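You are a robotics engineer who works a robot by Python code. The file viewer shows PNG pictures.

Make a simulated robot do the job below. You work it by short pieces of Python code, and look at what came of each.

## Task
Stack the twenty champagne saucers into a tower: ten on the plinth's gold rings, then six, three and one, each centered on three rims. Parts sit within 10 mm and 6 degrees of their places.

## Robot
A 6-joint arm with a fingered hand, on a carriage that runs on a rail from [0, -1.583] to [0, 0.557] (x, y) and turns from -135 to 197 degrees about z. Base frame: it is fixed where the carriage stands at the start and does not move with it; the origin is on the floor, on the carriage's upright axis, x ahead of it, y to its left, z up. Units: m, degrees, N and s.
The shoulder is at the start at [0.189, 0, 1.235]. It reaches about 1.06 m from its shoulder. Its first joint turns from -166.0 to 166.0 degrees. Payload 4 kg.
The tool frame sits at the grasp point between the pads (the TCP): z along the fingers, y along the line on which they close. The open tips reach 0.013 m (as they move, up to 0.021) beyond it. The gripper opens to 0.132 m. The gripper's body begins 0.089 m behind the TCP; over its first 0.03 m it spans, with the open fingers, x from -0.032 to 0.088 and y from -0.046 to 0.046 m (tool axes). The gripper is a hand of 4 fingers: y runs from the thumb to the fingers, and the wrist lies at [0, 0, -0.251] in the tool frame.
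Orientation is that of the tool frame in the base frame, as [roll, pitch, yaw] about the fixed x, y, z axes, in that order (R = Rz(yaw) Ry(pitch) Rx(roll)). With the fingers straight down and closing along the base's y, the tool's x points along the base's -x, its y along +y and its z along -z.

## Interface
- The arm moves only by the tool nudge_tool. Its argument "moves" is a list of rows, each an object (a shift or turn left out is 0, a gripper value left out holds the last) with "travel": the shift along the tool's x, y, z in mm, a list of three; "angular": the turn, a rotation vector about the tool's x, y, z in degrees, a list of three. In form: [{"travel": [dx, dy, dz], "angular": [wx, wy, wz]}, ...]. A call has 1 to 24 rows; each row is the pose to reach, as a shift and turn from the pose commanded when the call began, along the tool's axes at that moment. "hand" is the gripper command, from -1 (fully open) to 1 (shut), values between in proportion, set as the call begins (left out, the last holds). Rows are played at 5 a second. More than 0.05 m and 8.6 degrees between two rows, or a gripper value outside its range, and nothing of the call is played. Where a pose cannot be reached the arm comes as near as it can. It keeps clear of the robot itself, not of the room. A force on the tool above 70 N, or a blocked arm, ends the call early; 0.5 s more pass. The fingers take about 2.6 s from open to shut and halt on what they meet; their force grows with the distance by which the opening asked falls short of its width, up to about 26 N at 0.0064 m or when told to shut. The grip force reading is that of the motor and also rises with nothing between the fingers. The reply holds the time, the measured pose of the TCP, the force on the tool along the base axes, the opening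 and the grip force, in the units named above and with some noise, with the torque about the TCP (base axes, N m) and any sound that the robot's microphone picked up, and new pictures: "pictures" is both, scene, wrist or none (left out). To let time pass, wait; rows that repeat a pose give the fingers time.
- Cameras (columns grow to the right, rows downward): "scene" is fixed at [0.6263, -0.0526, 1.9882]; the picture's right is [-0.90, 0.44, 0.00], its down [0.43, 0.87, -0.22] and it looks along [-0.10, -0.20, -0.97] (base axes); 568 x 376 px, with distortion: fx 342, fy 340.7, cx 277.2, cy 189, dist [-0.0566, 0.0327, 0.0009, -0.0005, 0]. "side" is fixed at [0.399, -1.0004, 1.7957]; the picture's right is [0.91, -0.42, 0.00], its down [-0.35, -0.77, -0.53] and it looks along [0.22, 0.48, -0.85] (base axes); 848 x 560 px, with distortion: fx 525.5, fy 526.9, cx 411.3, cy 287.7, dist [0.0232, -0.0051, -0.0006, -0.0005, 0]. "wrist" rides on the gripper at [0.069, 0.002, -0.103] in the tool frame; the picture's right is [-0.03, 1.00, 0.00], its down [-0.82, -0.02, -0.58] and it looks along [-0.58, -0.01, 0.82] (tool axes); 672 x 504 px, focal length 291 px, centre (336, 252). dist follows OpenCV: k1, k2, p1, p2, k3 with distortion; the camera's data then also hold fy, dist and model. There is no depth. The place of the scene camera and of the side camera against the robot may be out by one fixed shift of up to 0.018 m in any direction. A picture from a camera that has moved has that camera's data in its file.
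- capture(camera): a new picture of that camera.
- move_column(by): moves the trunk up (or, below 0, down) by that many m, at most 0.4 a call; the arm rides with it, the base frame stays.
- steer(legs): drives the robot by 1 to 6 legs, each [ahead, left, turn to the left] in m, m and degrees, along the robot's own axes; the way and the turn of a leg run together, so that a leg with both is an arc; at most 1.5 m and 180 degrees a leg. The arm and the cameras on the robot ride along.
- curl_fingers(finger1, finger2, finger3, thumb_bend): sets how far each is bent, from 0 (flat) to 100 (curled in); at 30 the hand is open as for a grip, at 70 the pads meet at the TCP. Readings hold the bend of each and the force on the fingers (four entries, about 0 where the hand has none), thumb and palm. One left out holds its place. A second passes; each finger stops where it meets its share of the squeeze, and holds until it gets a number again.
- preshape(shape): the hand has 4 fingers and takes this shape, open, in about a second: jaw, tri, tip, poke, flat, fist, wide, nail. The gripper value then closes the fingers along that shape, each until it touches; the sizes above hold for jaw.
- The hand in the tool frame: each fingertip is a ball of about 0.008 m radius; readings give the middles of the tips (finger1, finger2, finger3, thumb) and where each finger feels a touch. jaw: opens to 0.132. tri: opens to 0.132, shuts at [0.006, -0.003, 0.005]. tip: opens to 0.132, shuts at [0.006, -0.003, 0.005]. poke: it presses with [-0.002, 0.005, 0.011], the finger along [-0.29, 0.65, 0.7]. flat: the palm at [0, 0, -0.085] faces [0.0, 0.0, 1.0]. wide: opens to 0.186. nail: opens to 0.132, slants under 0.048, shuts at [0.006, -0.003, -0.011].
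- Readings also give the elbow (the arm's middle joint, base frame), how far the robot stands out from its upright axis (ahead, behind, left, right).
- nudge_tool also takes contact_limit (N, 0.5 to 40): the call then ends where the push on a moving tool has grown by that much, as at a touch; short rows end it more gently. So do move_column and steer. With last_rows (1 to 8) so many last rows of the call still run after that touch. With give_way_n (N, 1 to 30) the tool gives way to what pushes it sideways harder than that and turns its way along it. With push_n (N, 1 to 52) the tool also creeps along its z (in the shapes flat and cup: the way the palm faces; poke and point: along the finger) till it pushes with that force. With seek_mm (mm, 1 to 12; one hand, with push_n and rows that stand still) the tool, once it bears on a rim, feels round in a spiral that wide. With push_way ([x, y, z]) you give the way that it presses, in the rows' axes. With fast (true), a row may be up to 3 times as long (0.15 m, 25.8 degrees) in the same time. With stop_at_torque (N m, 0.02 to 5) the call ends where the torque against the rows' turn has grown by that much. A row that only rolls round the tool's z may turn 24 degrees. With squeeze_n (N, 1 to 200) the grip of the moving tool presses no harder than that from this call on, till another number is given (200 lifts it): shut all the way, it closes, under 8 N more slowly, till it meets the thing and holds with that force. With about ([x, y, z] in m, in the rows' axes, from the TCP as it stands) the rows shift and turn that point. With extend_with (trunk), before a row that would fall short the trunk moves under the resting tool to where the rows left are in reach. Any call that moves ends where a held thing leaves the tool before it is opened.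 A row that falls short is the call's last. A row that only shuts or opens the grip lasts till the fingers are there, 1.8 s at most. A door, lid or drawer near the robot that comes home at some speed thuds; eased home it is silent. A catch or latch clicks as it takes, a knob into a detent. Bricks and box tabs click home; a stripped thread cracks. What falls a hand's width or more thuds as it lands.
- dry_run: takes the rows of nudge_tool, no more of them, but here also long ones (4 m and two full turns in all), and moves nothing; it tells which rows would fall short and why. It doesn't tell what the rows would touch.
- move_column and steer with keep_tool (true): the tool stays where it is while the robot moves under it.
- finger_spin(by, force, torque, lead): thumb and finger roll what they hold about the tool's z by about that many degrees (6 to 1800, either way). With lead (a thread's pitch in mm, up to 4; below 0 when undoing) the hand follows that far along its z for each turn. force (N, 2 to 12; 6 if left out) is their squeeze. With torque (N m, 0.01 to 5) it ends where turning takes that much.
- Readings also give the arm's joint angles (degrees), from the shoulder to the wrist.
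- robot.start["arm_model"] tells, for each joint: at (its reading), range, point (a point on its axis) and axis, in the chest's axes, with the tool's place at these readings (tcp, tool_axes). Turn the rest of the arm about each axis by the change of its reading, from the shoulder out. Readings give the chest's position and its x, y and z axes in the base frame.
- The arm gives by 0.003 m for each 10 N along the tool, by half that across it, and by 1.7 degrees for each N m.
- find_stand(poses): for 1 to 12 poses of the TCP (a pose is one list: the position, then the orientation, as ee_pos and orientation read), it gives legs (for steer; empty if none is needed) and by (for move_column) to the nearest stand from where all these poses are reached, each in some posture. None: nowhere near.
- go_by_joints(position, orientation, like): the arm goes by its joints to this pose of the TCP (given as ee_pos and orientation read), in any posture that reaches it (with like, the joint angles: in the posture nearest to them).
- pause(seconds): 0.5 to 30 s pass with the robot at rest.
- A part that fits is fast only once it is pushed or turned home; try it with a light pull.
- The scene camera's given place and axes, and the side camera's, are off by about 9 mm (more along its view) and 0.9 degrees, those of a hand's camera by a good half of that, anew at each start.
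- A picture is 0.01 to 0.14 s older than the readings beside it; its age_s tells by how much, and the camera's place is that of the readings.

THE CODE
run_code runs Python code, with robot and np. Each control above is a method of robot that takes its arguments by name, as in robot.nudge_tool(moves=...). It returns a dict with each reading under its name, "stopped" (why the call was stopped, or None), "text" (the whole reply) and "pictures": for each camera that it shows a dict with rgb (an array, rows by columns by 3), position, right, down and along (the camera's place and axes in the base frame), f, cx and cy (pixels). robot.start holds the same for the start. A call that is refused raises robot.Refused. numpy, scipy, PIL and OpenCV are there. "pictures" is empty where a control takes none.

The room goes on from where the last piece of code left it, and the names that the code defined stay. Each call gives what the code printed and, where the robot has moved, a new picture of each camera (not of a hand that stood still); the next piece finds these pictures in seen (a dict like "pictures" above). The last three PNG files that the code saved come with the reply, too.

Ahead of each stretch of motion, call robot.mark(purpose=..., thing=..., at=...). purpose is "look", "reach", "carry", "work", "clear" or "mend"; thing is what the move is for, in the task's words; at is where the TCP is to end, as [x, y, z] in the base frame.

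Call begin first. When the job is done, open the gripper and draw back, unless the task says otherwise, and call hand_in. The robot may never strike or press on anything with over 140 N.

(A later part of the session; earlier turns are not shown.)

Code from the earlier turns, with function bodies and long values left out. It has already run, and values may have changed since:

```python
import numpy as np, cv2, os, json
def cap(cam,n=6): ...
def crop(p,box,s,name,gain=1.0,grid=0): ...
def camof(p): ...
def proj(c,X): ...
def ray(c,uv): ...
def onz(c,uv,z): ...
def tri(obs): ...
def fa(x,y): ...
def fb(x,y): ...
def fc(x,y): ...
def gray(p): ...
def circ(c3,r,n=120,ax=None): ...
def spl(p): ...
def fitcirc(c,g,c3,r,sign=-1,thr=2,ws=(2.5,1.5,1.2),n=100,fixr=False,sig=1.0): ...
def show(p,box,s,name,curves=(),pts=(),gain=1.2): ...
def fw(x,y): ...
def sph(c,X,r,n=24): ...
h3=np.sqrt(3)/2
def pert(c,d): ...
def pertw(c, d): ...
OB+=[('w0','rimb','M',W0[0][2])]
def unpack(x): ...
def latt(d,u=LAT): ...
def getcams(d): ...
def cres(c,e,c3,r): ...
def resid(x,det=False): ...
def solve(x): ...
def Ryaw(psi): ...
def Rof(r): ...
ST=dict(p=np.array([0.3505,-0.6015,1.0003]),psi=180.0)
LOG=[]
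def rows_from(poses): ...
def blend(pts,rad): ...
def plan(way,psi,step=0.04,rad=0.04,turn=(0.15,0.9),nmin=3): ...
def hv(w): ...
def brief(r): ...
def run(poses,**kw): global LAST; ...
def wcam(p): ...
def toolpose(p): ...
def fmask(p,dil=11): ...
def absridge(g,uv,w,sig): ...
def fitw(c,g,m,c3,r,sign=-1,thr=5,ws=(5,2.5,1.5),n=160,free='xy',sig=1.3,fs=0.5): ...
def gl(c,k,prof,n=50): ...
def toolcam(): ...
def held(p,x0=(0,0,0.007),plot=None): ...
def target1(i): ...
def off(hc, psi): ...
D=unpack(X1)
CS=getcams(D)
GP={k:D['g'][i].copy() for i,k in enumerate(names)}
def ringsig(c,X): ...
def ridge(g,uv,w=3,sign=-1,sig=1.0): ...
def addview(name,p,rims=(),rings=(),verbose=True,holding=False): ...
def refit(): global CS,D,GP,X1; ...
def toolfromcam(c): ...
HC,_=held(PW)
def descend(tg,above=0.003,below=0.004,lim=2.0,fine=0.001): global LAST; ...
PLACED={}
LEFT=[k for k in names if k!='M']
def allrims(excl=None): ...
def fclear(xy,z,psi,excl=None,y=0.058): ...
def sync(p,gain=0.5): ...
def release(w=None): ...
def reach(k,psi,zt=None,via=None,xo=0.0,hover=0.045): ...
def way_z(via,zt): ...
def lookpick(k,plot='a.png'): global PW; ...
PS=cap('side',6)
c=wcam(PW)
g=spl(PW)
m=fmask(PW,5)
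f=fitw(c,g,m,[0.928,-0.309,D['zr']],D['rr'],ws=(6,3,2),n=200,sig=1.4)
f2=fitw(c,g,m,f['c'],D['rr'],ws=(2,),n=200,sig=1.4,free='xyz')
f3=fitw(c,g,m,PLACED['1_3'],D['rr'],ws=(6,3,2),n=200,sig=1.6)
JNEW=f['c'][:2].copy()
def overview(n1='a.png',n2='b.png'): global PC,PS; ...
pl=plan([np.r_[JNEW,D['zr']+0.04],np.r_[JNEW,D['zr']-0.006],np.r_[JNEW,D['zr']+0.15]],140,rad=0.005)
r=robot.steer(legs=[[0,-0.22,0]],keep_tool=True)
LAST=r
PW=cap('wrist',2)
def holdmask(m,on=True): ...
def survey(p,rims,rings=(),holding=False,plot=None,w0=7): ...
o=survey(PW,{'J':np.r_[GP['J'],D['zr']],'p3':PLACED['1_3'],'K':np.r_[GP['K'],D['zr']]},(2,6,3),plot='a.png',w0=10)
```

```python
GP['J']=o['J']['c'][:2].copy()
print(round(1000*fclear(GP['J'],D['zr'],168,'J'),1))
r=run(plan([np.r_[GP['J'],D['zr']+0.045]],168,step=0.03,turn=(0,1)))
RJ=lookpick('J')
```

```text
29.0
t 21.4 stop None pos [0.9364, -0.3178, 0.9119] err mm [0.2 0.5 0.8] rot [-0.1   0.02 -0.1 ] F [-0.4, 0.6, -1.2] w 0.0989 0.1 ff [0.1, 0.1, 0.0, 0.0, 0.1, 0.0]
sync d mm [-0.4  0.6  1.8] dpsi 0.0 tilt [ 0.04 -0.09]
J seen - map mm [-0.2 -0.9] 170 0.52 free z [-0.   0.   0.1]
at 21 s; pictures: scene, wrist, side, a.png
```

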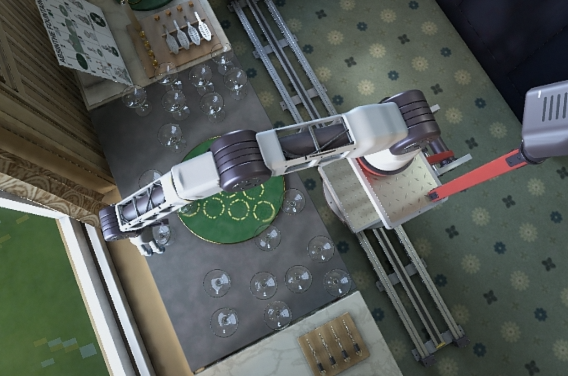

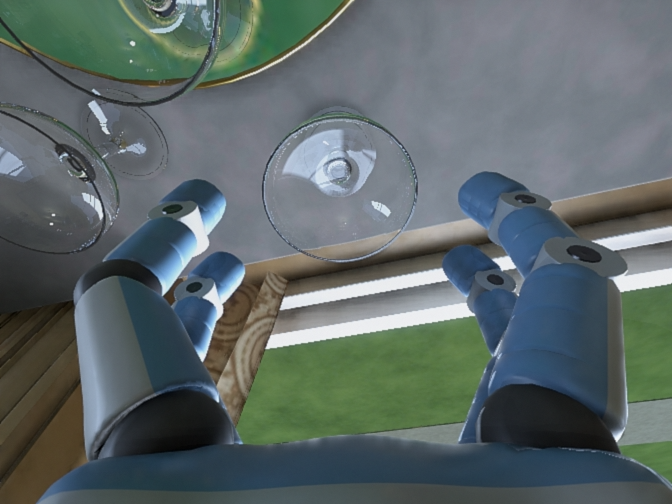

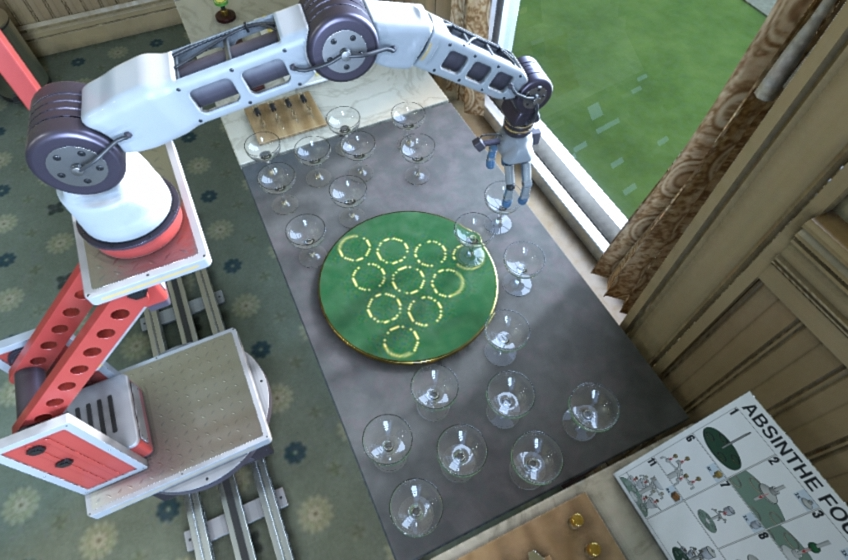

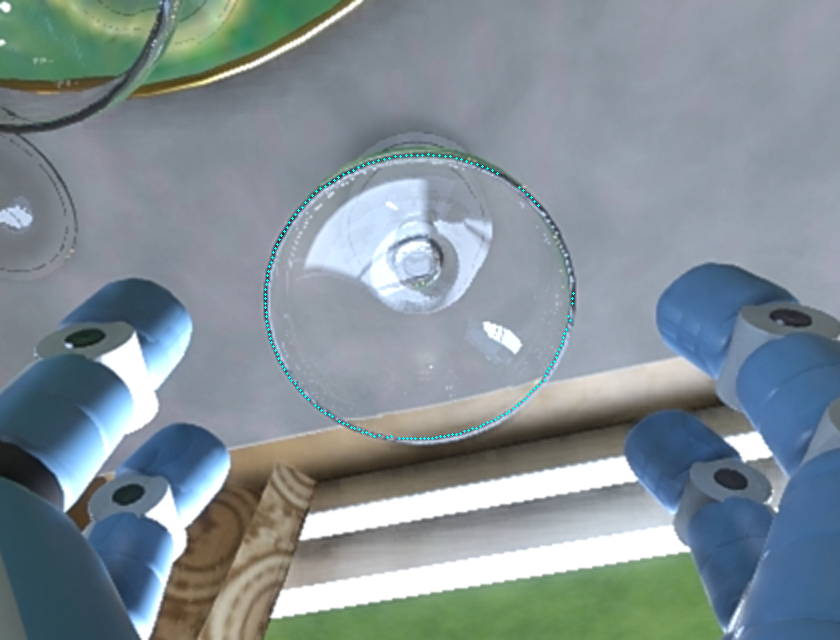

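```python
HG=0.105
PROF=[(0,0.045),(0.01,0.0445),(0.02,0.042),(0.03,0.033),(0.037,0.018),(0.045,0.006),(0.098,0.008),(0.102,0.035),(0.105,0.035)]
PD=np.array(PROF)
def gclear(rimc,excl=None):
    m=1;dd=np.linspace(0,0.105,36);rr=np.interp(dd,PD[:,0],PD[:,1])
    for q in allrims(excl):
        h=np.linalg.norm(q[:2]-rimc[:2])
        if h>0.2: continue
        dz=(rimc[2]-dd)[:,None]-(q[2]-dd)[None]; dr=np.maximum(0,h-rr[:,None]-rr[None])
        m=min(m,np.hypot(dz,dr).min())
    return m
def grip(k,rim,xo=0.0,dz=0.006):
    global HC,PW
    tg=np.r_[rim[:2]-xo*Ryaw(ST['psi'])[:2,0],rim[2]-dz]
    run(plan([tg],ST['psi'],step=0.022,nmin=4))
    r=run([(ST['p'].copy(),ST['psi'])],hand=1,squeeze_n=8)
    PW=cap('wrist',2); HC,ht=held(PW,x0=(xo,0,dz)); LEFT.remove(k)
    ok=min(np.array(r['finger forces'])[[0,1,2,4]])>2 and 0.066<r['grip_width']<0.083
    print('grip ok',ok); return ok
def carry(rim,psi,zc,away=(0,0),hover=0.03,what='champagne saucer to a gold ring',via=None,go=True):
    tg=rim-off(HC,psi); hp=tg+np.r_[away,hover]; p0=ST['p'].copy()
    way=[np.r_[p0[:2],zc]]+([np.array(v) for v in via] if via else [])+[np.r_[hp[:2],zc],hp]
    if via and len(via[0])==3 and via[0][2]<zc: way[0]=np.r_[p0[:2],via[0][2]]
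    seg=[np.linalg.norm(b-a) for a,b in zip([p0]+way[:-1],way)];Lp=sum(seg)
    pl=plan(way,psi,step=0.042,rad=[0.04]+[0.08]*(len(way)-3)+[0.04],turn=(min(0.04,seg[0])/Lp,1-min(0.02,seg[-1])/Lp))
    Ps=np.array([p0]+[q[0] for q in pl]);Ps=np.concatenate([np.linspace(a,b,5) for a,b in zip(Ps[:-1],Ps[1:])])
    cl=np.array([gclear(q+[0,0,HC[2]]) for q in Ps]); i=cl.argmin()
    print('rows',len(pl),'least saucer clearance mm',round(cl[i]*1000,1),'at',Ps[i].round(3),'| finger clearance at place',round(1000*fclear(tg[:2],rim[2],psi),1))
    assert cl.min()>0.009
    if not go: return pl
    robot.mark(purpose='carry',thing=what,at=tg.round(3).tolist())
    return run(pl)
def lookplace(nb,rings=(),plot='a.png'):
    global PW,HC,TP
    PW=cap('wrist',3); TP,tR=sync(PW); HC,ht=held(PW,x0=HC)
    return survey(PW,{k:PLACED[k] for k in nb},rings,holding=True,plot=plot)
Z1=0.8779
if grip('J',RJ):
    T=np.r_[target1(2),Z1]
    carry(T,160,1.005,away=0.003*np.array([-h3,.5]))
    o=lookplace(['1_3'],(1,5,6,4))
```

```text
t 22.7 stop None pos [0.9369, -0.3182, 0.8587] err mm [ 0.7  1.3 -0.5] rot [-0.1   0.02 -0.1 ] F [1.1, 0.0, 0.3] w 0.0989 0.1 ff [0.1, 0.0, 0.0, 0.0, 0.1, 0.0]
t 24.7 stop None pos [0.9369, -0.3181, 0.8585] err mm [ 0.7  1.4 -0.7] rot [-0.1   0.02 -0.1 ] F [-0.1, 0.9, -0.1] w 0.0729 7.8 ff [6.0, 6.2, 6.3, 0.0, 5.3, 0.1]
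held rim (x,-y,up) mm [-0.6  0.1  7.3] 142 0.46 | with tilt [-0.5 -0.1  7.5] [ 0.8 -0.2]
grip ok True
rows 14 least saucer clearance mm 15.0 at [ 0.737 -0.333  0.901] | finger clearance at place 25.0
t 28.0 stop None pos [0.7367, -0.3315, 0.8977] err mm [-0.7  1.3 -2.9] rot [-0.07 -0.19  0.1 ] F [0.0, 0.1, -1.0] w 0.0725 8.4 ff [6.3, 6.8, 6.8, 0.1, 5.8, 0.0]
sync d mm [-1.   1.7 -3.2] dpsi 0.21 tilt [0.01 0.06]
held rim (x,-y,up) mm [-1.3  0.6  6.5] 164 0.34 | with tilt [-1.3  0.5  6.5] [0.4 0.1]
  1_3 seen-map mm [-0.3 -2. ] 164 0.4
  ring 1 seen-map mm [ 0.  -1.5] 60 0.5
  ring 5 seen-map mm [ 0.3 -2.5] 123 0.54
  ring 6 seen-map mm [-0.  -3.6] 54 0.49
at 28 s; pictures: scene, wrist, side, a.png
```

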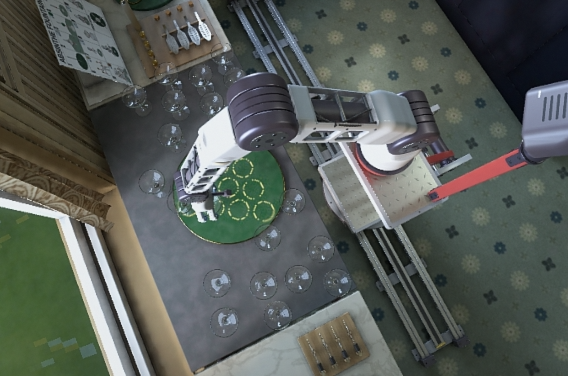

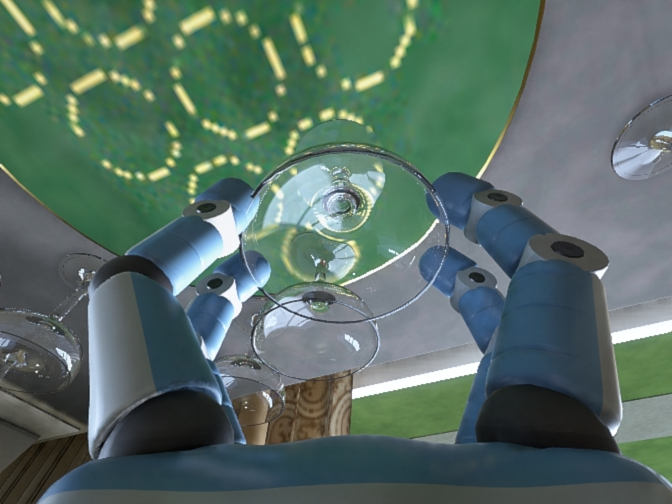

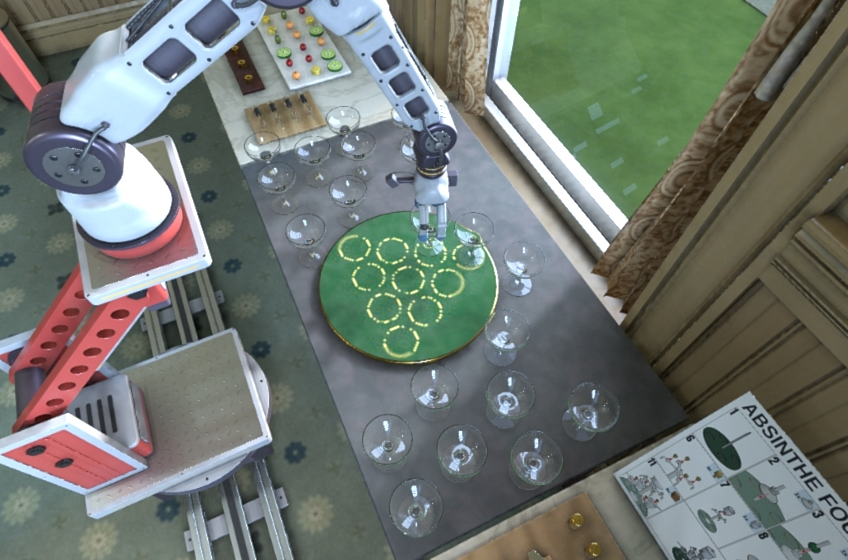

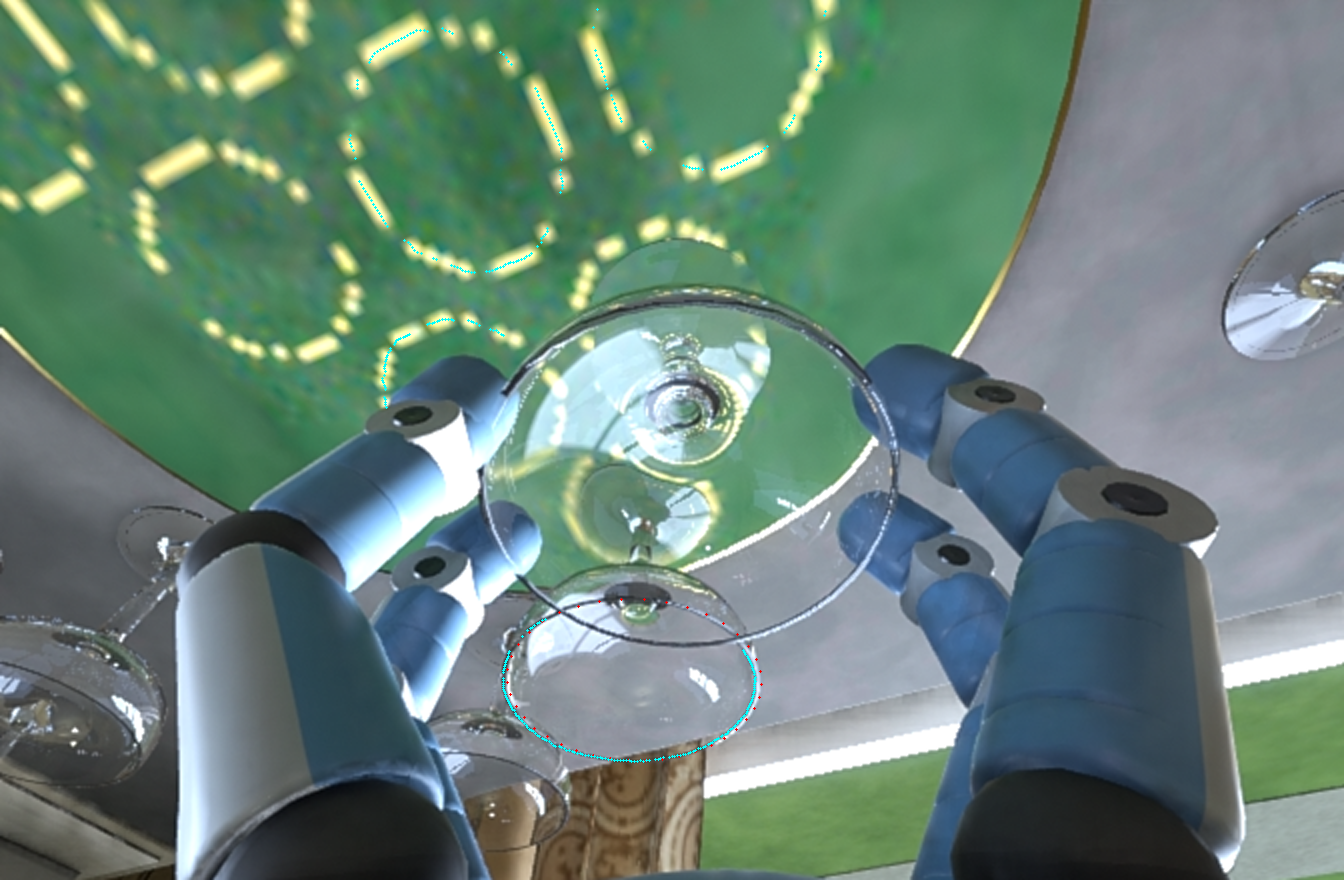

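```python
def delta(o):
    L=latt(D);d=[];w=[]
    for k,f in o.items():
        ref=PLACED[k][:2] if isinstance(k,str) else L[k]
        d.append(f['c'][:2]-ref); w.append(f['n']*(1.0 if isinstance(k,str) else 0.6))
    d=np.array(d);w=np.array(w,float);m=(d*w[:,None]).sum(0)/w.sum()
    print('delta mm',(m*1000).round(1),'spread',(np.abs(d-m).max()*1000).round(1)); return m,np.abs(d-m).max()
def descend(tg,above=0.003,below=0.005,lim=2.0,fine=0.001,side=None):
    p0=ST['p'].copy(); a=tg+[0,0,above]; n=max(2,int(np.ceil(np.linalg.norm(a-p0)/0.0048)))
    poses=[]
    for i in range(1,n+1):
        u=i/n; q=p0+(a-p0)*u; poses.append((q,ST['psi']))
    z=above
    while z>-below+1e-6 and len(poses)<24:
        z-=fine; poses.append((tg+[0,0,z],ST['psi']))
    r=robot.nudge_tool(moves=rows_from(poses),contact_limit=lim)
    global LAST; LAST=r
    ST['p']=np.array(poses[-1][0])
    if r['stopped']: ST['p'][2]=r['ee_pos'][2]
    LOG.append((dict(ST),{k:v for k,v in r.items() if k!='pictures'})); r2=dict(r); r2['stopped']=r['stopped'] and r['stopped'][:22]; brief(r2)
    dz=r['ee_pos'][2]-tg[2]; print('z vs expected mm',round(dz*1000,1))
    return r['stopped'] is not None and abs(dz)<0.003
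def setdown(name,T,dl,nb=(),rings=()):
    global PW,HC
    tg=T+np.r_[dl,0]-off(HC,ST['psi'])
    ok=descend(tg)
    PW=cap('wrist',2); tp,tR=sync(PW,0.4); hc,ht=held(PW,x0=HC)
    o=survey(PW,{k:PLACED[k] for k in nb},rings,holding=True,w0=5)
    d2=delta(o)[0] if o else dl
    a=np.degrees(np.arctan2(tR[1,0],tR[0,0])); q=tp+off(hc,a); q[:2]-=d2
    print('rim - target mm',((q-T)*1000).round(1))
    PLACED[name]=np.r_[q[:2],T[2]]
    return ok and np.linalg.norm(q[:2]-T[:2])<0.003
dl,sp=delta(o)
ok=setdown('1_2',T,dl,['1_3'],(1,5,6))
if ok:
    release()
    print([(ps,round(1000*fclear(GP['H'],D['zr'],ps,'H'))) for ps in range(60,241,20)])
```

```text
delta mm [-0.1 -2.2] spread 1.3
t 31.0 stop stopped in row 13: the pos [0.7401, -0.3365, 0.8713] err mm [ 0.7 -0.6  0. ] rot [-0.07 -0.19 -0.  ] F [-0.2, 0.2, 0.0] w 0.0721 8.1 ff [6.5, 6.9, 6.8, 0.0, 5.9, 0.1]
z vs expected mm -0.1
sync d mm [ 0.1 -0.3 -1.4] dpsi 0.09 tilt [ 0.06 -0.01]
held rim (x,-y,up) mm [-1.3  0.5  6.7] 171 0.43 | with tilt [-1.3  0.4  6.7] [0.6 0.1]
  1_3 seen-map mm [-1.2 -1.4] 202 0.45
  ring 1 seen-map mm [-0.4 -1. ] 49 0.46
  ring 5 seen-map mm [-0.1 -1.7] 101 0.56
  ring 6 seen-map mm [-0.5 -2.7] 50 0.52
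delta mm [-0.9 -1.5] spread 1.2
rim - target mm [ 0.9 -1.  -1.4]
t 32.6 stop None pos [0.7402, -0.3366, 0.8713] err mm [ 0.8 -0.6  0.6] rot [-0.07 -0.19 -0.04] F [0.8, 0.2, -1.0] w 0.0995 0.1 ff [0.1, 0.1, 0.1, 0.0, 0.1, 0.0]
[(60, 56), (80, 40), (100, 33), (120, 37), (140, 33), (160, 40), (180, 41), (200, 53), (220, 54), (240, 56)]
at 33 s; pictures: scene, wrist, side
```

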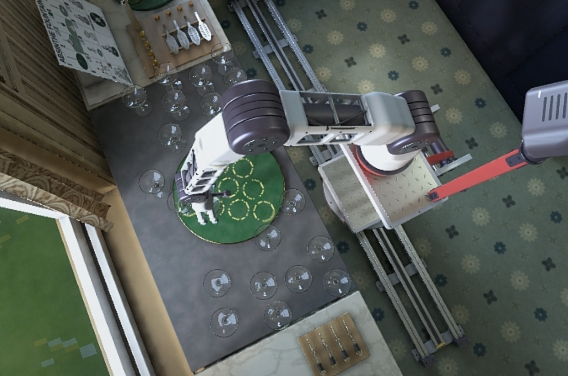

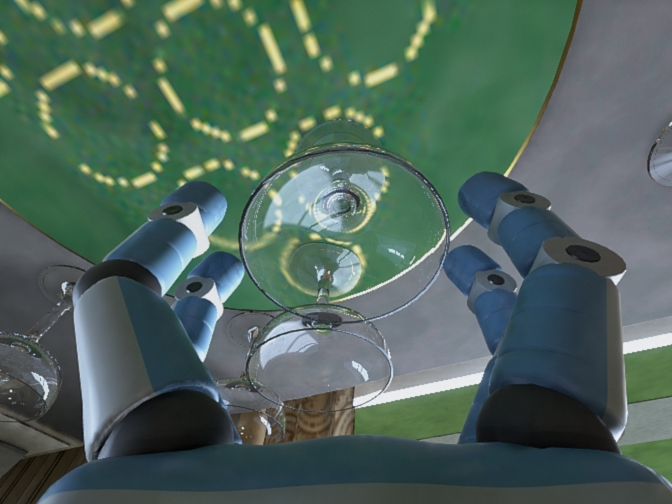

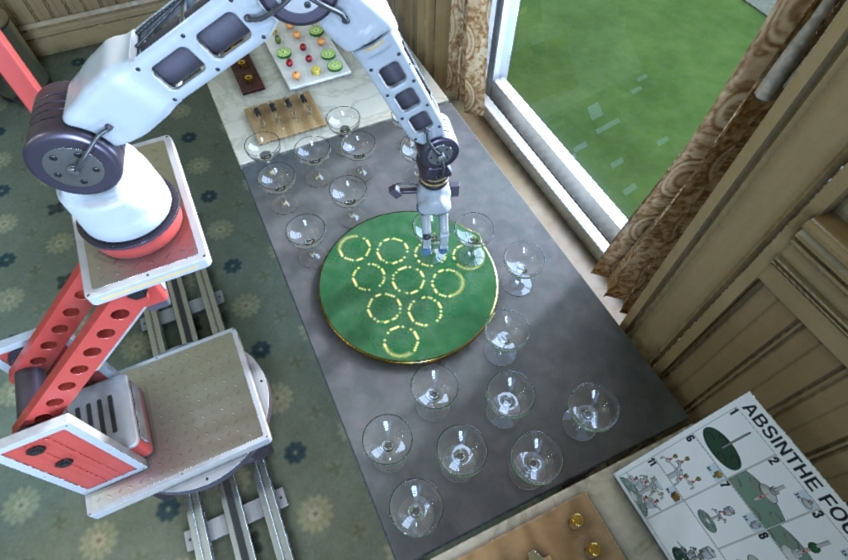

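```python
def lookpick(k,plot=None):
    global PW
    PW=cap('wrist',3); tp,tR=sync(PW)
    c=wcam(PW);g=spl(PW);m=fmask(PW,5)
    f=fitw(c,g,m,[*GP[k],D['zr']],D['rr'],ws=(9,4,2),n=200,sig=1.4)
    if f is None: print('NOT FOUND'); return None
    f2=fitw(c,g,m,f['c'],D['rr'],ws=(2,),n=200,sig=1.4,free='xyz')
    d=f['c'][:2]-GP[k]; dz=f2['c'][2]-f['c'][2]
    print(k,'seen - map mm',(d*1000).round(1),f['n'],round(f['rms'],2),'free z',((f2['c']-f['c'])*1000).round(1))
    if plot: show(PW,(130,40,550,360),2,plot,pts=[f['e']])
    if f['n']<105 or np.linalg.norm(d)>0.007 or abs(dz)>0.004: print('CHECK'); return None
    return f['c']-0.5*(tp-ST['p'])
def nbs(T,r=0.11):
    return [k for k,q in PLACED.items() if abs(q[2]-T[2])<0.02 and np.linalg.norm(q[:2]-T[:2])<r]
def awayv(T,a=0.003):
    v=sum([T[:2]-PLACED[k][:2] for k in nbs(T)],np.zeros(2)); n=np.linalg.norm(v); return v/n*a if n>1e-6 else v
def freerings(): return [i for i in range(10) if f'1_{i}' not in PLACED]
reach('K',110)
RK=lookpick('K')
if RK is not None and grip('K',RK):
    T=np.r_[target1(6),Z1]
    carry(T,60,1.005,away=awayv(T))
    o=lookplace(nbs(T),(5,8,7)); dl,sp=delta(o)
```

```text
finger clearance mm 54.0
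t 35.6 stop None pos [0.8875, -0.4935, 0.9121] err mm [ 0.6 -1.4  1. ] rot [-0.09 -0.03 -0.3 ] F [-0.3, -0.7, 0.6] w 0.0997 0.0 ff [0.0, 0.0, 0.0, 0.1, 0.1, 0.0]
sync d mm [-0.3 -0.4 -0.7] dpsi -0.36 tilt [0.06 0.15]
K seen - map mm [-1.4  0.1] 116 0.51 free z [ 0.8 -0.5 -1.9]
t 36.8 stop None pos [0.8865, -0.494, 0.8608] err mm [ 0.9 -2.2  0.5] rot [-0.09 -0.03 -0.12] F [0.6, 0.0, -0.1] w 0.0997 0.1 ff [0.0, 0.1, 0.1, 0.1, 0.1, 0.0]
t 38.8 stop None pos [0.8866, -0.494, 0.8609] err mm [ 1.  -2.2  0.6] rot [-0.06 -0.13 -0.12] F [0.1, -0.5, -0.6] w 0.0745 7.9 ff [6.9, 6.2, 7.3, 0.0, 5.3, 0.1]
held rim (x,-y,up) mm [ 0.1 -0.2  5.1] 180 0.34 | with tilt [ 0.1 -0.2  5.2] [ 0.  -0.2]
grip ok True
rows 13 least saucer clearance mm 13.0 at [ 0.739 -0.431  0.903] | finger clearance at place 6.9
t 41.8 stop None pos [0.7387, -0.435, 0.9039] err mm [-0.3 -3.9  1.1] rot [-0.12  0.19  0.2 ] F [0.2, 0.9, -1.7] w 0.0744 8.1 ff [7.1, 6.6, 7.2, 0.0, 5.7, 0.1]
sync d mm [-0.6 -2.5  0.4] dpsi 0.18 tilt [-0.12 -0.08]
held rim (x,-y,up) mm [ 0.5 -0.4  5.4] 190 0.42 | with tilt [ 0.5 -0.3  5.3] [-0.2  0.1]
  1_3 seen-map mm [-0.9 -0.6] 115 0.4
  1_2 seen-map mm [-1.3 -0.4] 100 0.43
  ring 5 seen-map mm [-0.3  0.6] 69 0.56
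  ring 7 seen-map mm [-1.3  0.3] 35 0.37
delta mm [-1.  -0.3] spread 0.9
at 42 s; pictures: scene, wrist, side, a.png
```

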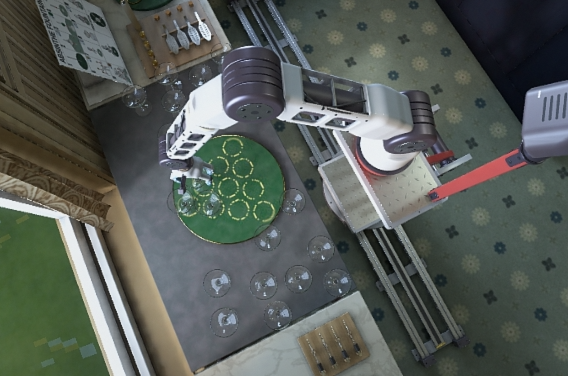

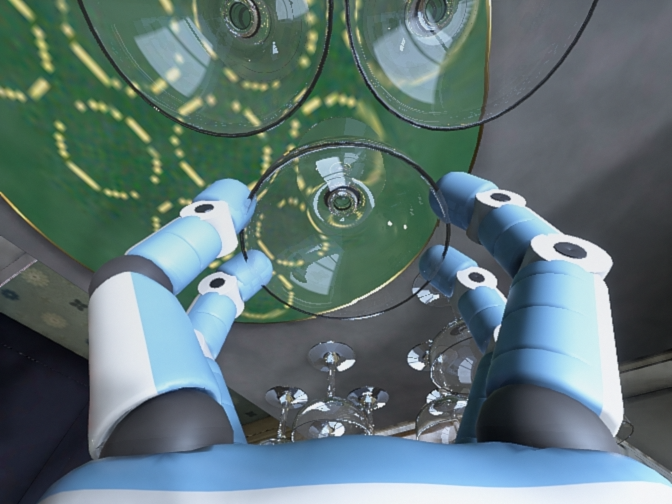

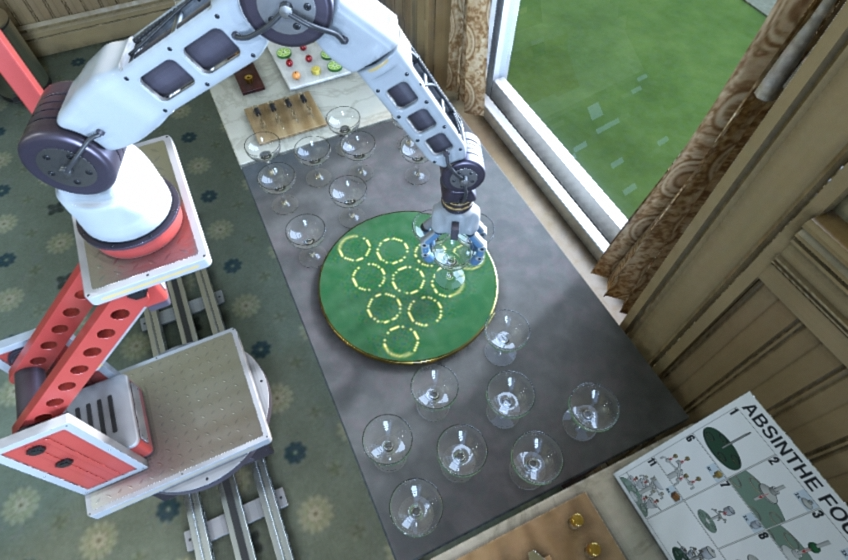

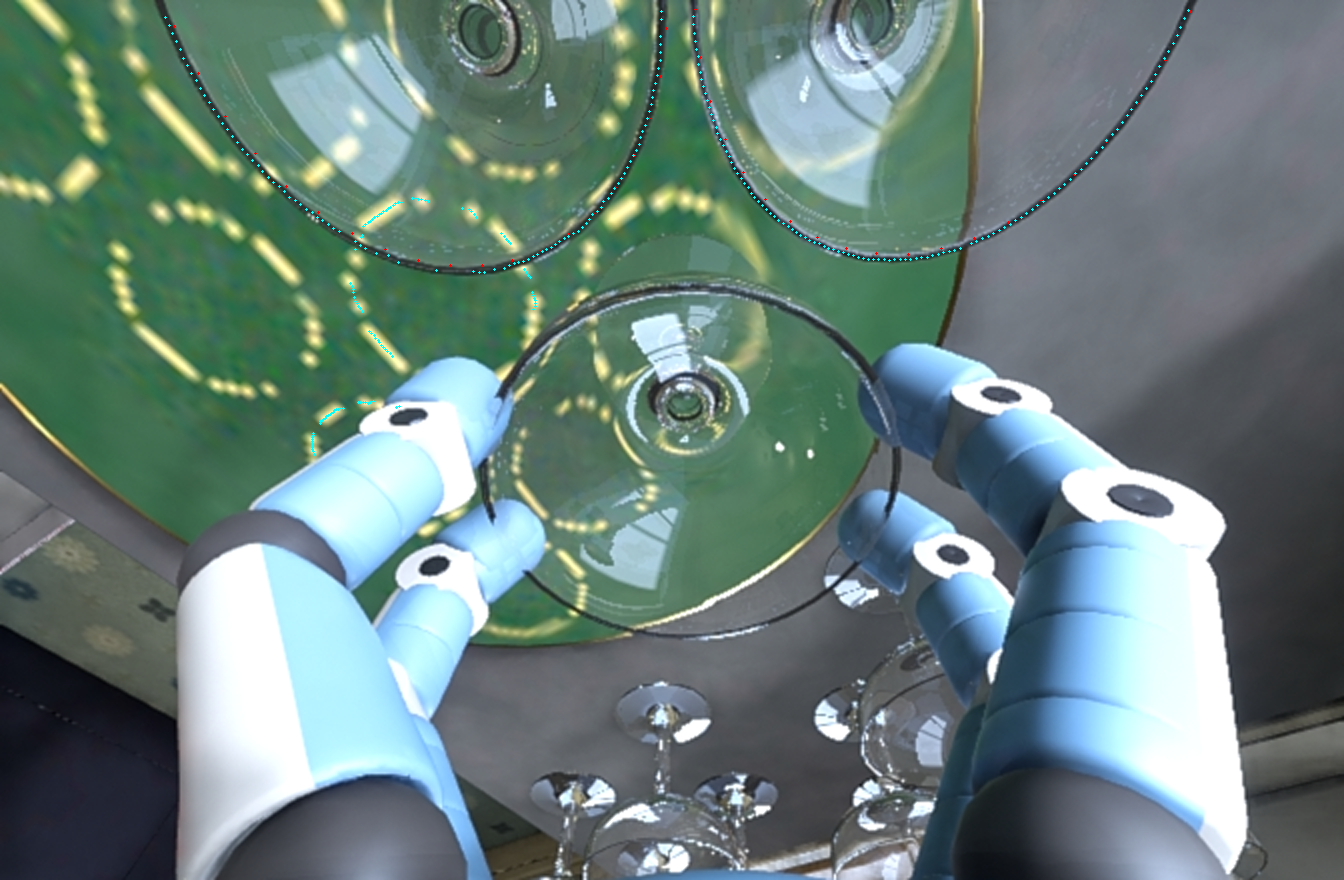

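```python
def gaps(name):
    q=PLACED[name]; print('centre distances mm',{k:round(1000*np.linalg.norm(q[:2]-PLACED[k][:2]),1) for k in nbs(q) if k!=name})
ok=setdown('1_6',T,dl,nbs(T),(5,7)); gaps('1_6')
if ok:
    release()
    for k in 'HIFLN': print(k,[(ps,round(1000*fclear(GP[k],D['zr'],ps,k))) for ps in range(0,180,20)])
```

```text
t 44.6 stop stopped in row 12: the pos [0.7407, -0.4307, 0.8723] err mm [ 1.6 -1.7  0. ] rot [-0.12  0.19  0.11] F [0.1, 0.4, 0.5] w 0.0743 8.5 ff [7.1, 6.9, 7.4, 0.0, 5.7, 0.0]
z vs expected mm -0.2
sync d mm [0.9 0.3 0.3] dpsi 0.22 tilt [-0.05 -0.09]
held rim (x,-y,up) mm [ 0.5 -0.3  5.6] 196 0.43 | with tilt [ 0.5 -0.3  5.5] [-0.1  0.2]
  1_3 seen-map mm [-0.3 -0.5] 103 0.4
  1_2 seen-map mm [-1.1 -0.4] 101 0.4
  ring 5 seen-map mm [-0.1  0.1] 62 0.61
delta mm [-0.6 -0.4] spread 0.5
rim - target mm [0.5 0.4 0.3]
centre distances mm {'1_3': np.float64(93.3), '1_2': np.float64(92.5)}
t 46.2 stop None pos [0.74, -0.429, 0.8736] err mm [ 0.5 -0.1  1.2] rot [-0.12  0.19  0.02] F [-0.4, 0.7, 0.1] w 0.0992 0.0 ff [0.1, 0.1, 0.0, 0.0, 0.0, 0.0]
H [(0, 41), (20, 53), (40, 54), (60, 56), (80, 40), (100, 33), (120, 37), (140, 33), (160, 40)]
I [(0, 57), (20, 70), (40, 74), (60, 56), (80, 40), (100, 33), (120, 37), (140, 33), (160, 41)]
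F [(0, 8), (20, 12), (40, 27), (60, 38), (80, 34), (100, 40), (120, 21), (140, 9), (160, 10)]
L [(0, 21), (20, 33), (40, 52), (60, 68), (80, 56), (100, 37), (120, 23), (140, 20), (160, 21)]
N [(0, 12), (20, 9), (40, 19), (60, 29), (80, 19), (100, 14), (120, 16), (140, 15), (160, 8)]
at 46 s; pictures: scene, wrist, side
```

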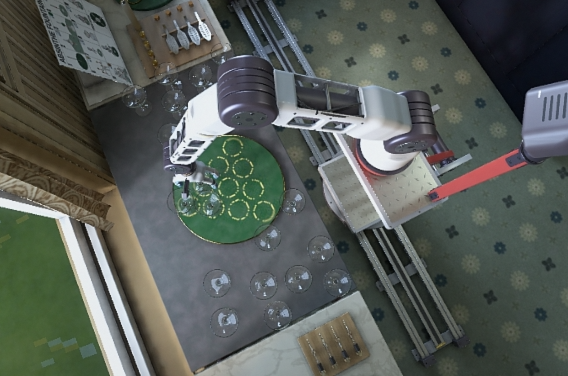

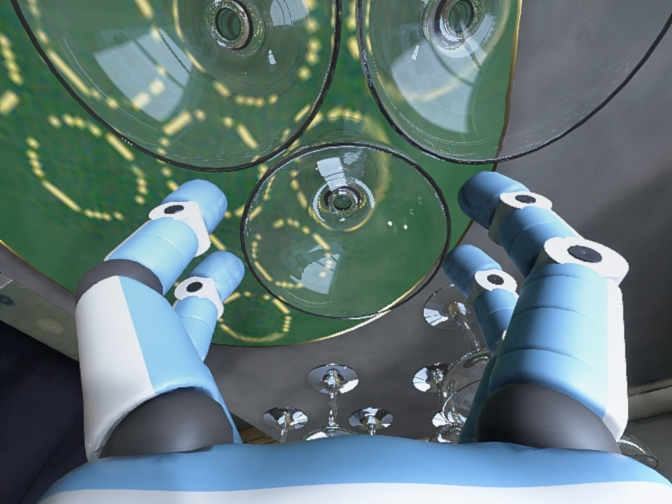

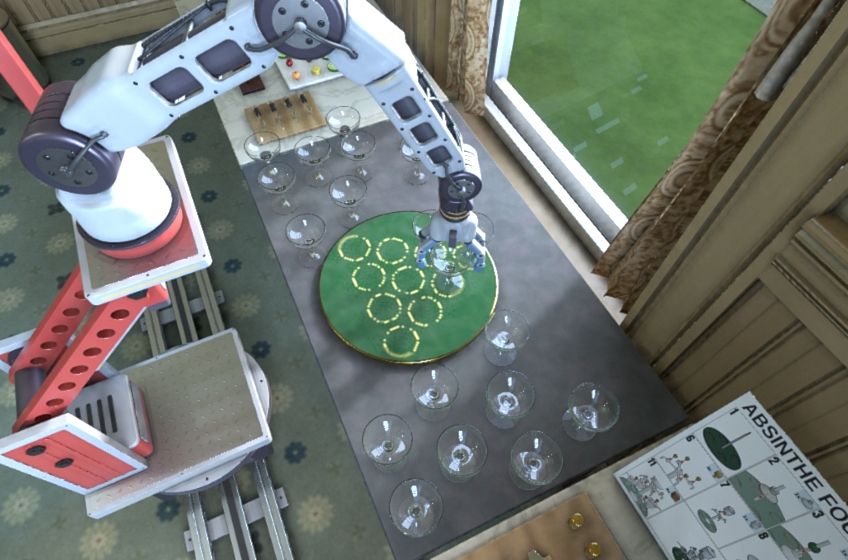

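```python
def gaps(name):
    q=PLACED[name]; print('centre distances mm',{k:round(float(1000*np.linalg.norm(q[:2]-PLACED[k][:2])),1) for k in nbs(q) if k!=name})
def fetch(k,pk,T,pp,zc,rings=(),zt=None,via=None,cvia=None,what='champagne saucer to a gold ring',nb=None,hover=0.03):
    global o,dl,sp
    reach(k,pk,zt=zt,via=via)
    R=lookpick(k)
    if R is None or not grip(k,R): return False
    carry(T,pp,zc,away=awayv(T),via=cvia,what=what,hover=hover)
    o=lookplace(nb if nb is not None else nbs(T),rings); dl,sp=delta(o)
    return sp<0.002 and np.linalg.norm(dl)<0.005
T=np.r_[target1(5),Z1]+[-0.0005,0,0]
print(fetch('H',25,T,0,1.005,rings=(1,8)))
```

```text
finger clearance mm 52.2
t 49.1 stop None pos [0.6105, -0.1442, 0.912] err mm [0.2 0.3 0.9] rot [-0.18 -0.08 -0.1 ] F [-0.4, -0.1, -0.1] w 0.0993 0.0 ff [0.1, 0.0, 0.1, 0.1, 0.1, 0.0]
sync d mm [-0.2  0.8 -0. ] dpsi 0.03 tilt [ 0.23 -0.18]
H seen - map mm [0.4 0.3] 176 0.42 free z [-0.3 -0.1 -0.8]
t 50.3 stop None pos [0.6125, -0.1465, 0.8602] err mm [ 1.7 -2.1  0.1] rot [-0.18 -0.08 -0.11] F [-0.7, -0.1, -0.9] w 0.0993 0.0 ff [0.0, 0.0, 0.0, 0.0, 0.1, 0.0]
t 52.4 stop None pos [0.6122, -0.1464, 0.8602] err mm [ 1.4 -2.   0.1] rot [-0.18 -0.08 -0.11] F [0.8, -0.1, 0.8] w 0.0741 8.7 ff [6.9, 7.4, 7.1, 0.0, 6.6, 0.1]
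held rim (x,-y,up) mm [0.1 2.1 6.8] 167 0.38 | with tilt [0.  2.  6.6] [0.5 0.2]
grip ok True
rows 15 least saucer clearance mm 13.6 at [ 0.656 -0.384  0.901] | finger clearance at place 8.5
t 55.6 stop None pos [0.6595, -0.3823, 0.902] err mm [3.8 1.4 0.9] rot [-0.   0.1  0. ] F [0.2, 0.4, -1.5] w 0.0735 8.3 ff [7.0, 7.6, 7.1, 0.1, 7.0, 0.0]
sync d mm [ 1.6  1.9 -0.2] dpsi -0.01 tilt [-0.05 -0.14]
held rim (x,-y,up) mm [0.2 2.  6.9] 157 0.43 | with tilt [0.2 1.8 6.8] [0.6 0.2]
  1_2 seen-map mm [-0.9 -0.1] 117 0.28
  1_6 seen-map mm [-0.7  0.3] 105 0.5
  ring 1 seen-map mm [1.5 0.9] 64 0.51
  ring 8 seen-map mm [ 2.  -0.3] 54 0.51
delta mm [-0.2  0.2] spread 2.2
False
at 56 s; pictures: scene, wrist, side, a.png
```

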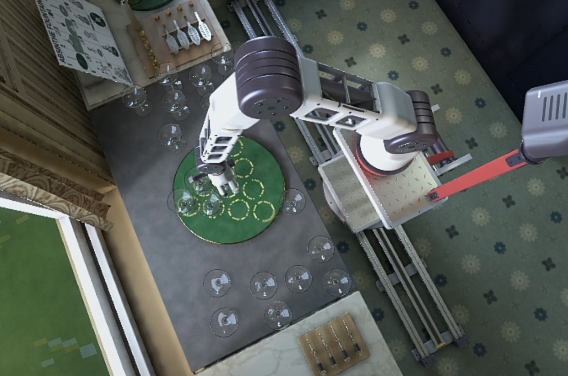

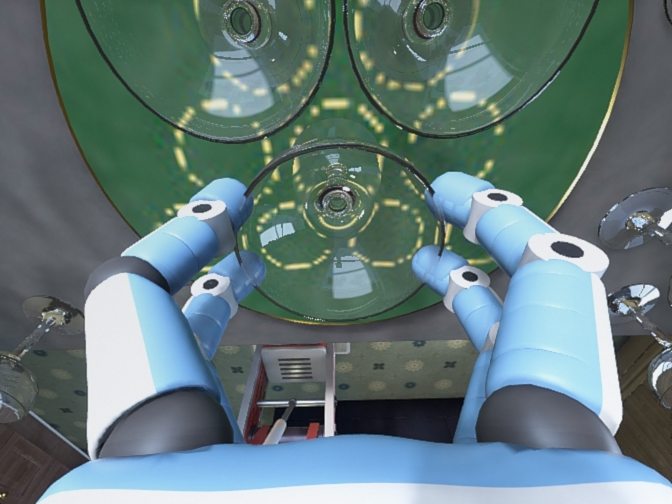

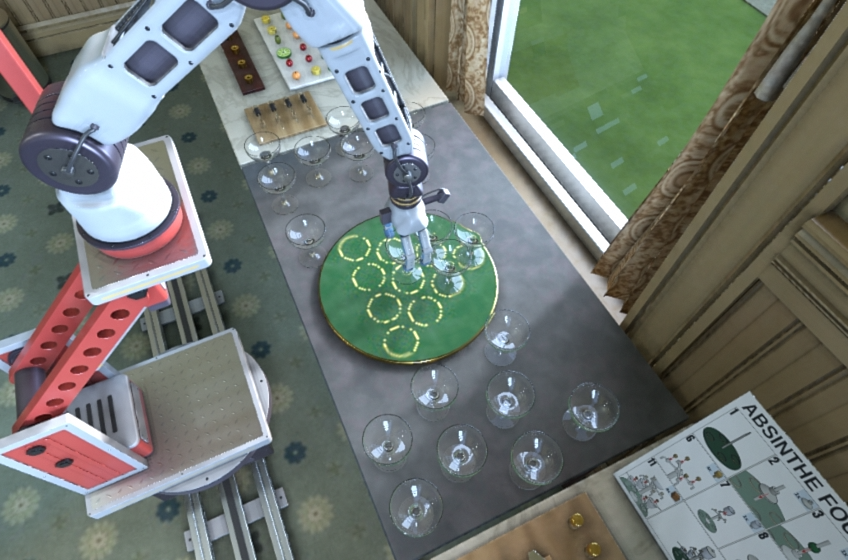

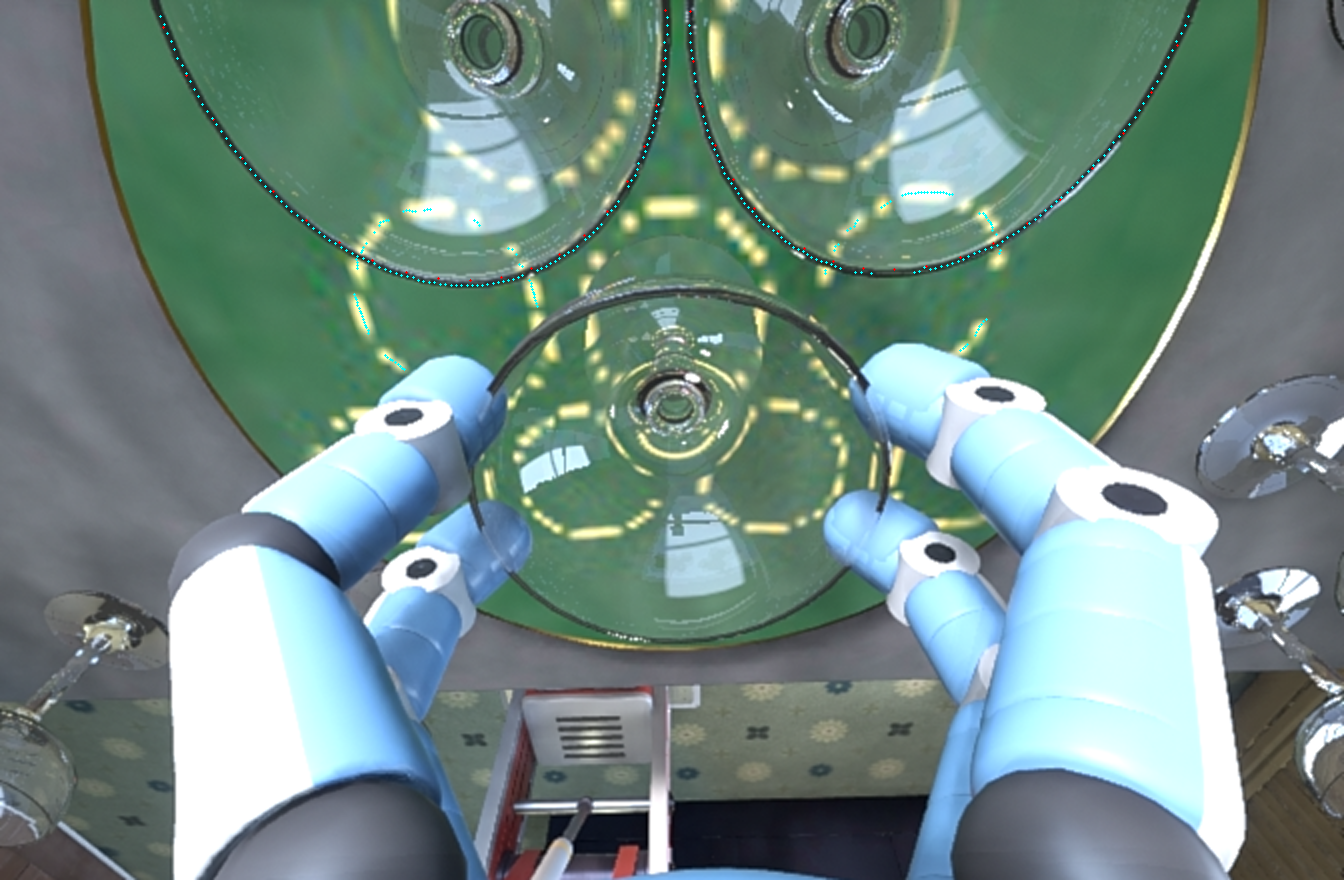

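```python
dl,sp=delta({k:v for k,v in o.items() if isinstance(k,str)})
ok=setdown('1_5',T,dl,nbs(T),()); gaps('1_5')
if ok:
    release()
    T=np.r_[target1(8),Z1]
    print(fetch('L',55,T,60,1.005,rings=()))
```

```text
delta mm [-0.8  0.1] spread 0.2
t 58.5 stop stopped in row 12: the pos [0.6603, -0.3854, 0.8705] err mm [ 2.5 -1.8  0. ] rot [0.   0.1  0.01] F [1.0, -1.0, -0.2] w 0.0736 8.4 ff [7.3, 7.3, 7.9, 0.0, 6.9, 0.1]
z vs expected mm -0.5
sync d mm [-0.1 -0.4  0.6] dpsi 0.06 tilt [-0.04 -0.17]
held rim (x,-y,up) mm [0.1 2.  7.1] 159 0.37 | with tilt [0.1 1.9 7. ] [0.2 0.1]
  1_2 seen-map mm [-1.3  0.2] 112 0.36
  1_6 seen-map mm [-1.1  0.2] 111 0.45
delta mm [-1.2  0.2] spread 0.1
rim - target mm [ 0.3 -0.5  0.3]
centre distances mm {'1_2': 94.6, '1_6': 94.1}
t 60.0 stop None pos [0.6602, -0.3854, 0.8704] err mm [ 2.4 -1.7 -0.4] rot [-0.1   0.1  -0.02] F [0.7, -0.7, -0.2] w 0.0974 0.0 ff [0.1, 0.0, 0.0, 0.0, 0.0, 0.0]
finger clearance mm 64.1
t 63.3 stop None pos [0.7638, -0.6299, 0.9116] err mm [-3.  -3.4  0.5] rot [-0.19  0.25 -0.2 ] F [0.1, -0.4, -0.2] w 0.0975 0.1 ff [0.0, 0.0, 0.0, 0.1, 0.0, 0.0]
sync d mm [-2.  -0.8  0.2] dpsi -0.26 tilt [-0.1  -0.31]
L seen - map mm [-0.7 -0.1] 191 0.29 free z [ 0. -0. -0.]
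t 64.4 stop None pos [0.7679, -0.6281, 0.8619] err mm [ 1.4 -1.7  1.9] rot [-0.19  0.25 -0.07] F [-0.8, -0.3, 1.1] w 0.0975 0.1 ff [0.1, 0.1, 0.0, 0.0, 0.0, 0.0]
t 66.2 stop None pos [0.7678, -0.6282, 0.8617] err mm [ 1.3 -1.8  1.7] rot [-0.25  0.17 -0.07] F [0.0, -0.3, 0.3] w 0.075 7.7 ff [7.0, 6.3, 7.1, 0.0, 5.8, 0.0]
held rim (x,-y,up) mm [-0.2  1.9  4.9] 173 0.43 | with tilt [-0.1  1.9  5.2] [ 0.1 -0.5]
grip ok True
rows 13 least saucer clearance mm 13.4 at [ 0.66  -0.479  0.903] | finger clearance at place 6.6
t 69.2 stop None pos [0.6622, -0.4805, 0.9029] err mm [ 2.6 -1.6 -0.1] rot [-0.22  0.01 -0.1 ] F [0.9, 0.6, -1.1] w 0.0747 8.1 ff [7.3, 6.5, 7.5, 0.1, 6.0, 0.1]
sync d mm [ 2.8 -0.2 -0.1] dpsi -0.21 tilt [-0.04 -0.12]
held rim (x,-y,up) mm [-0.1  1.9  4.8] 180 0.4 | with tilt [-0.1  2.   4.9] [-0.1 -0.2]
  1_6 seen-map mm [-0.7  0.6] 117 0.39
  1_5 seen-map mm [-0.5  0.6] 100 0.41
delta mm [-0.6  0.6] spread 0.1
True
at 69 s; pictures: scene, wrist, side, a.png
```

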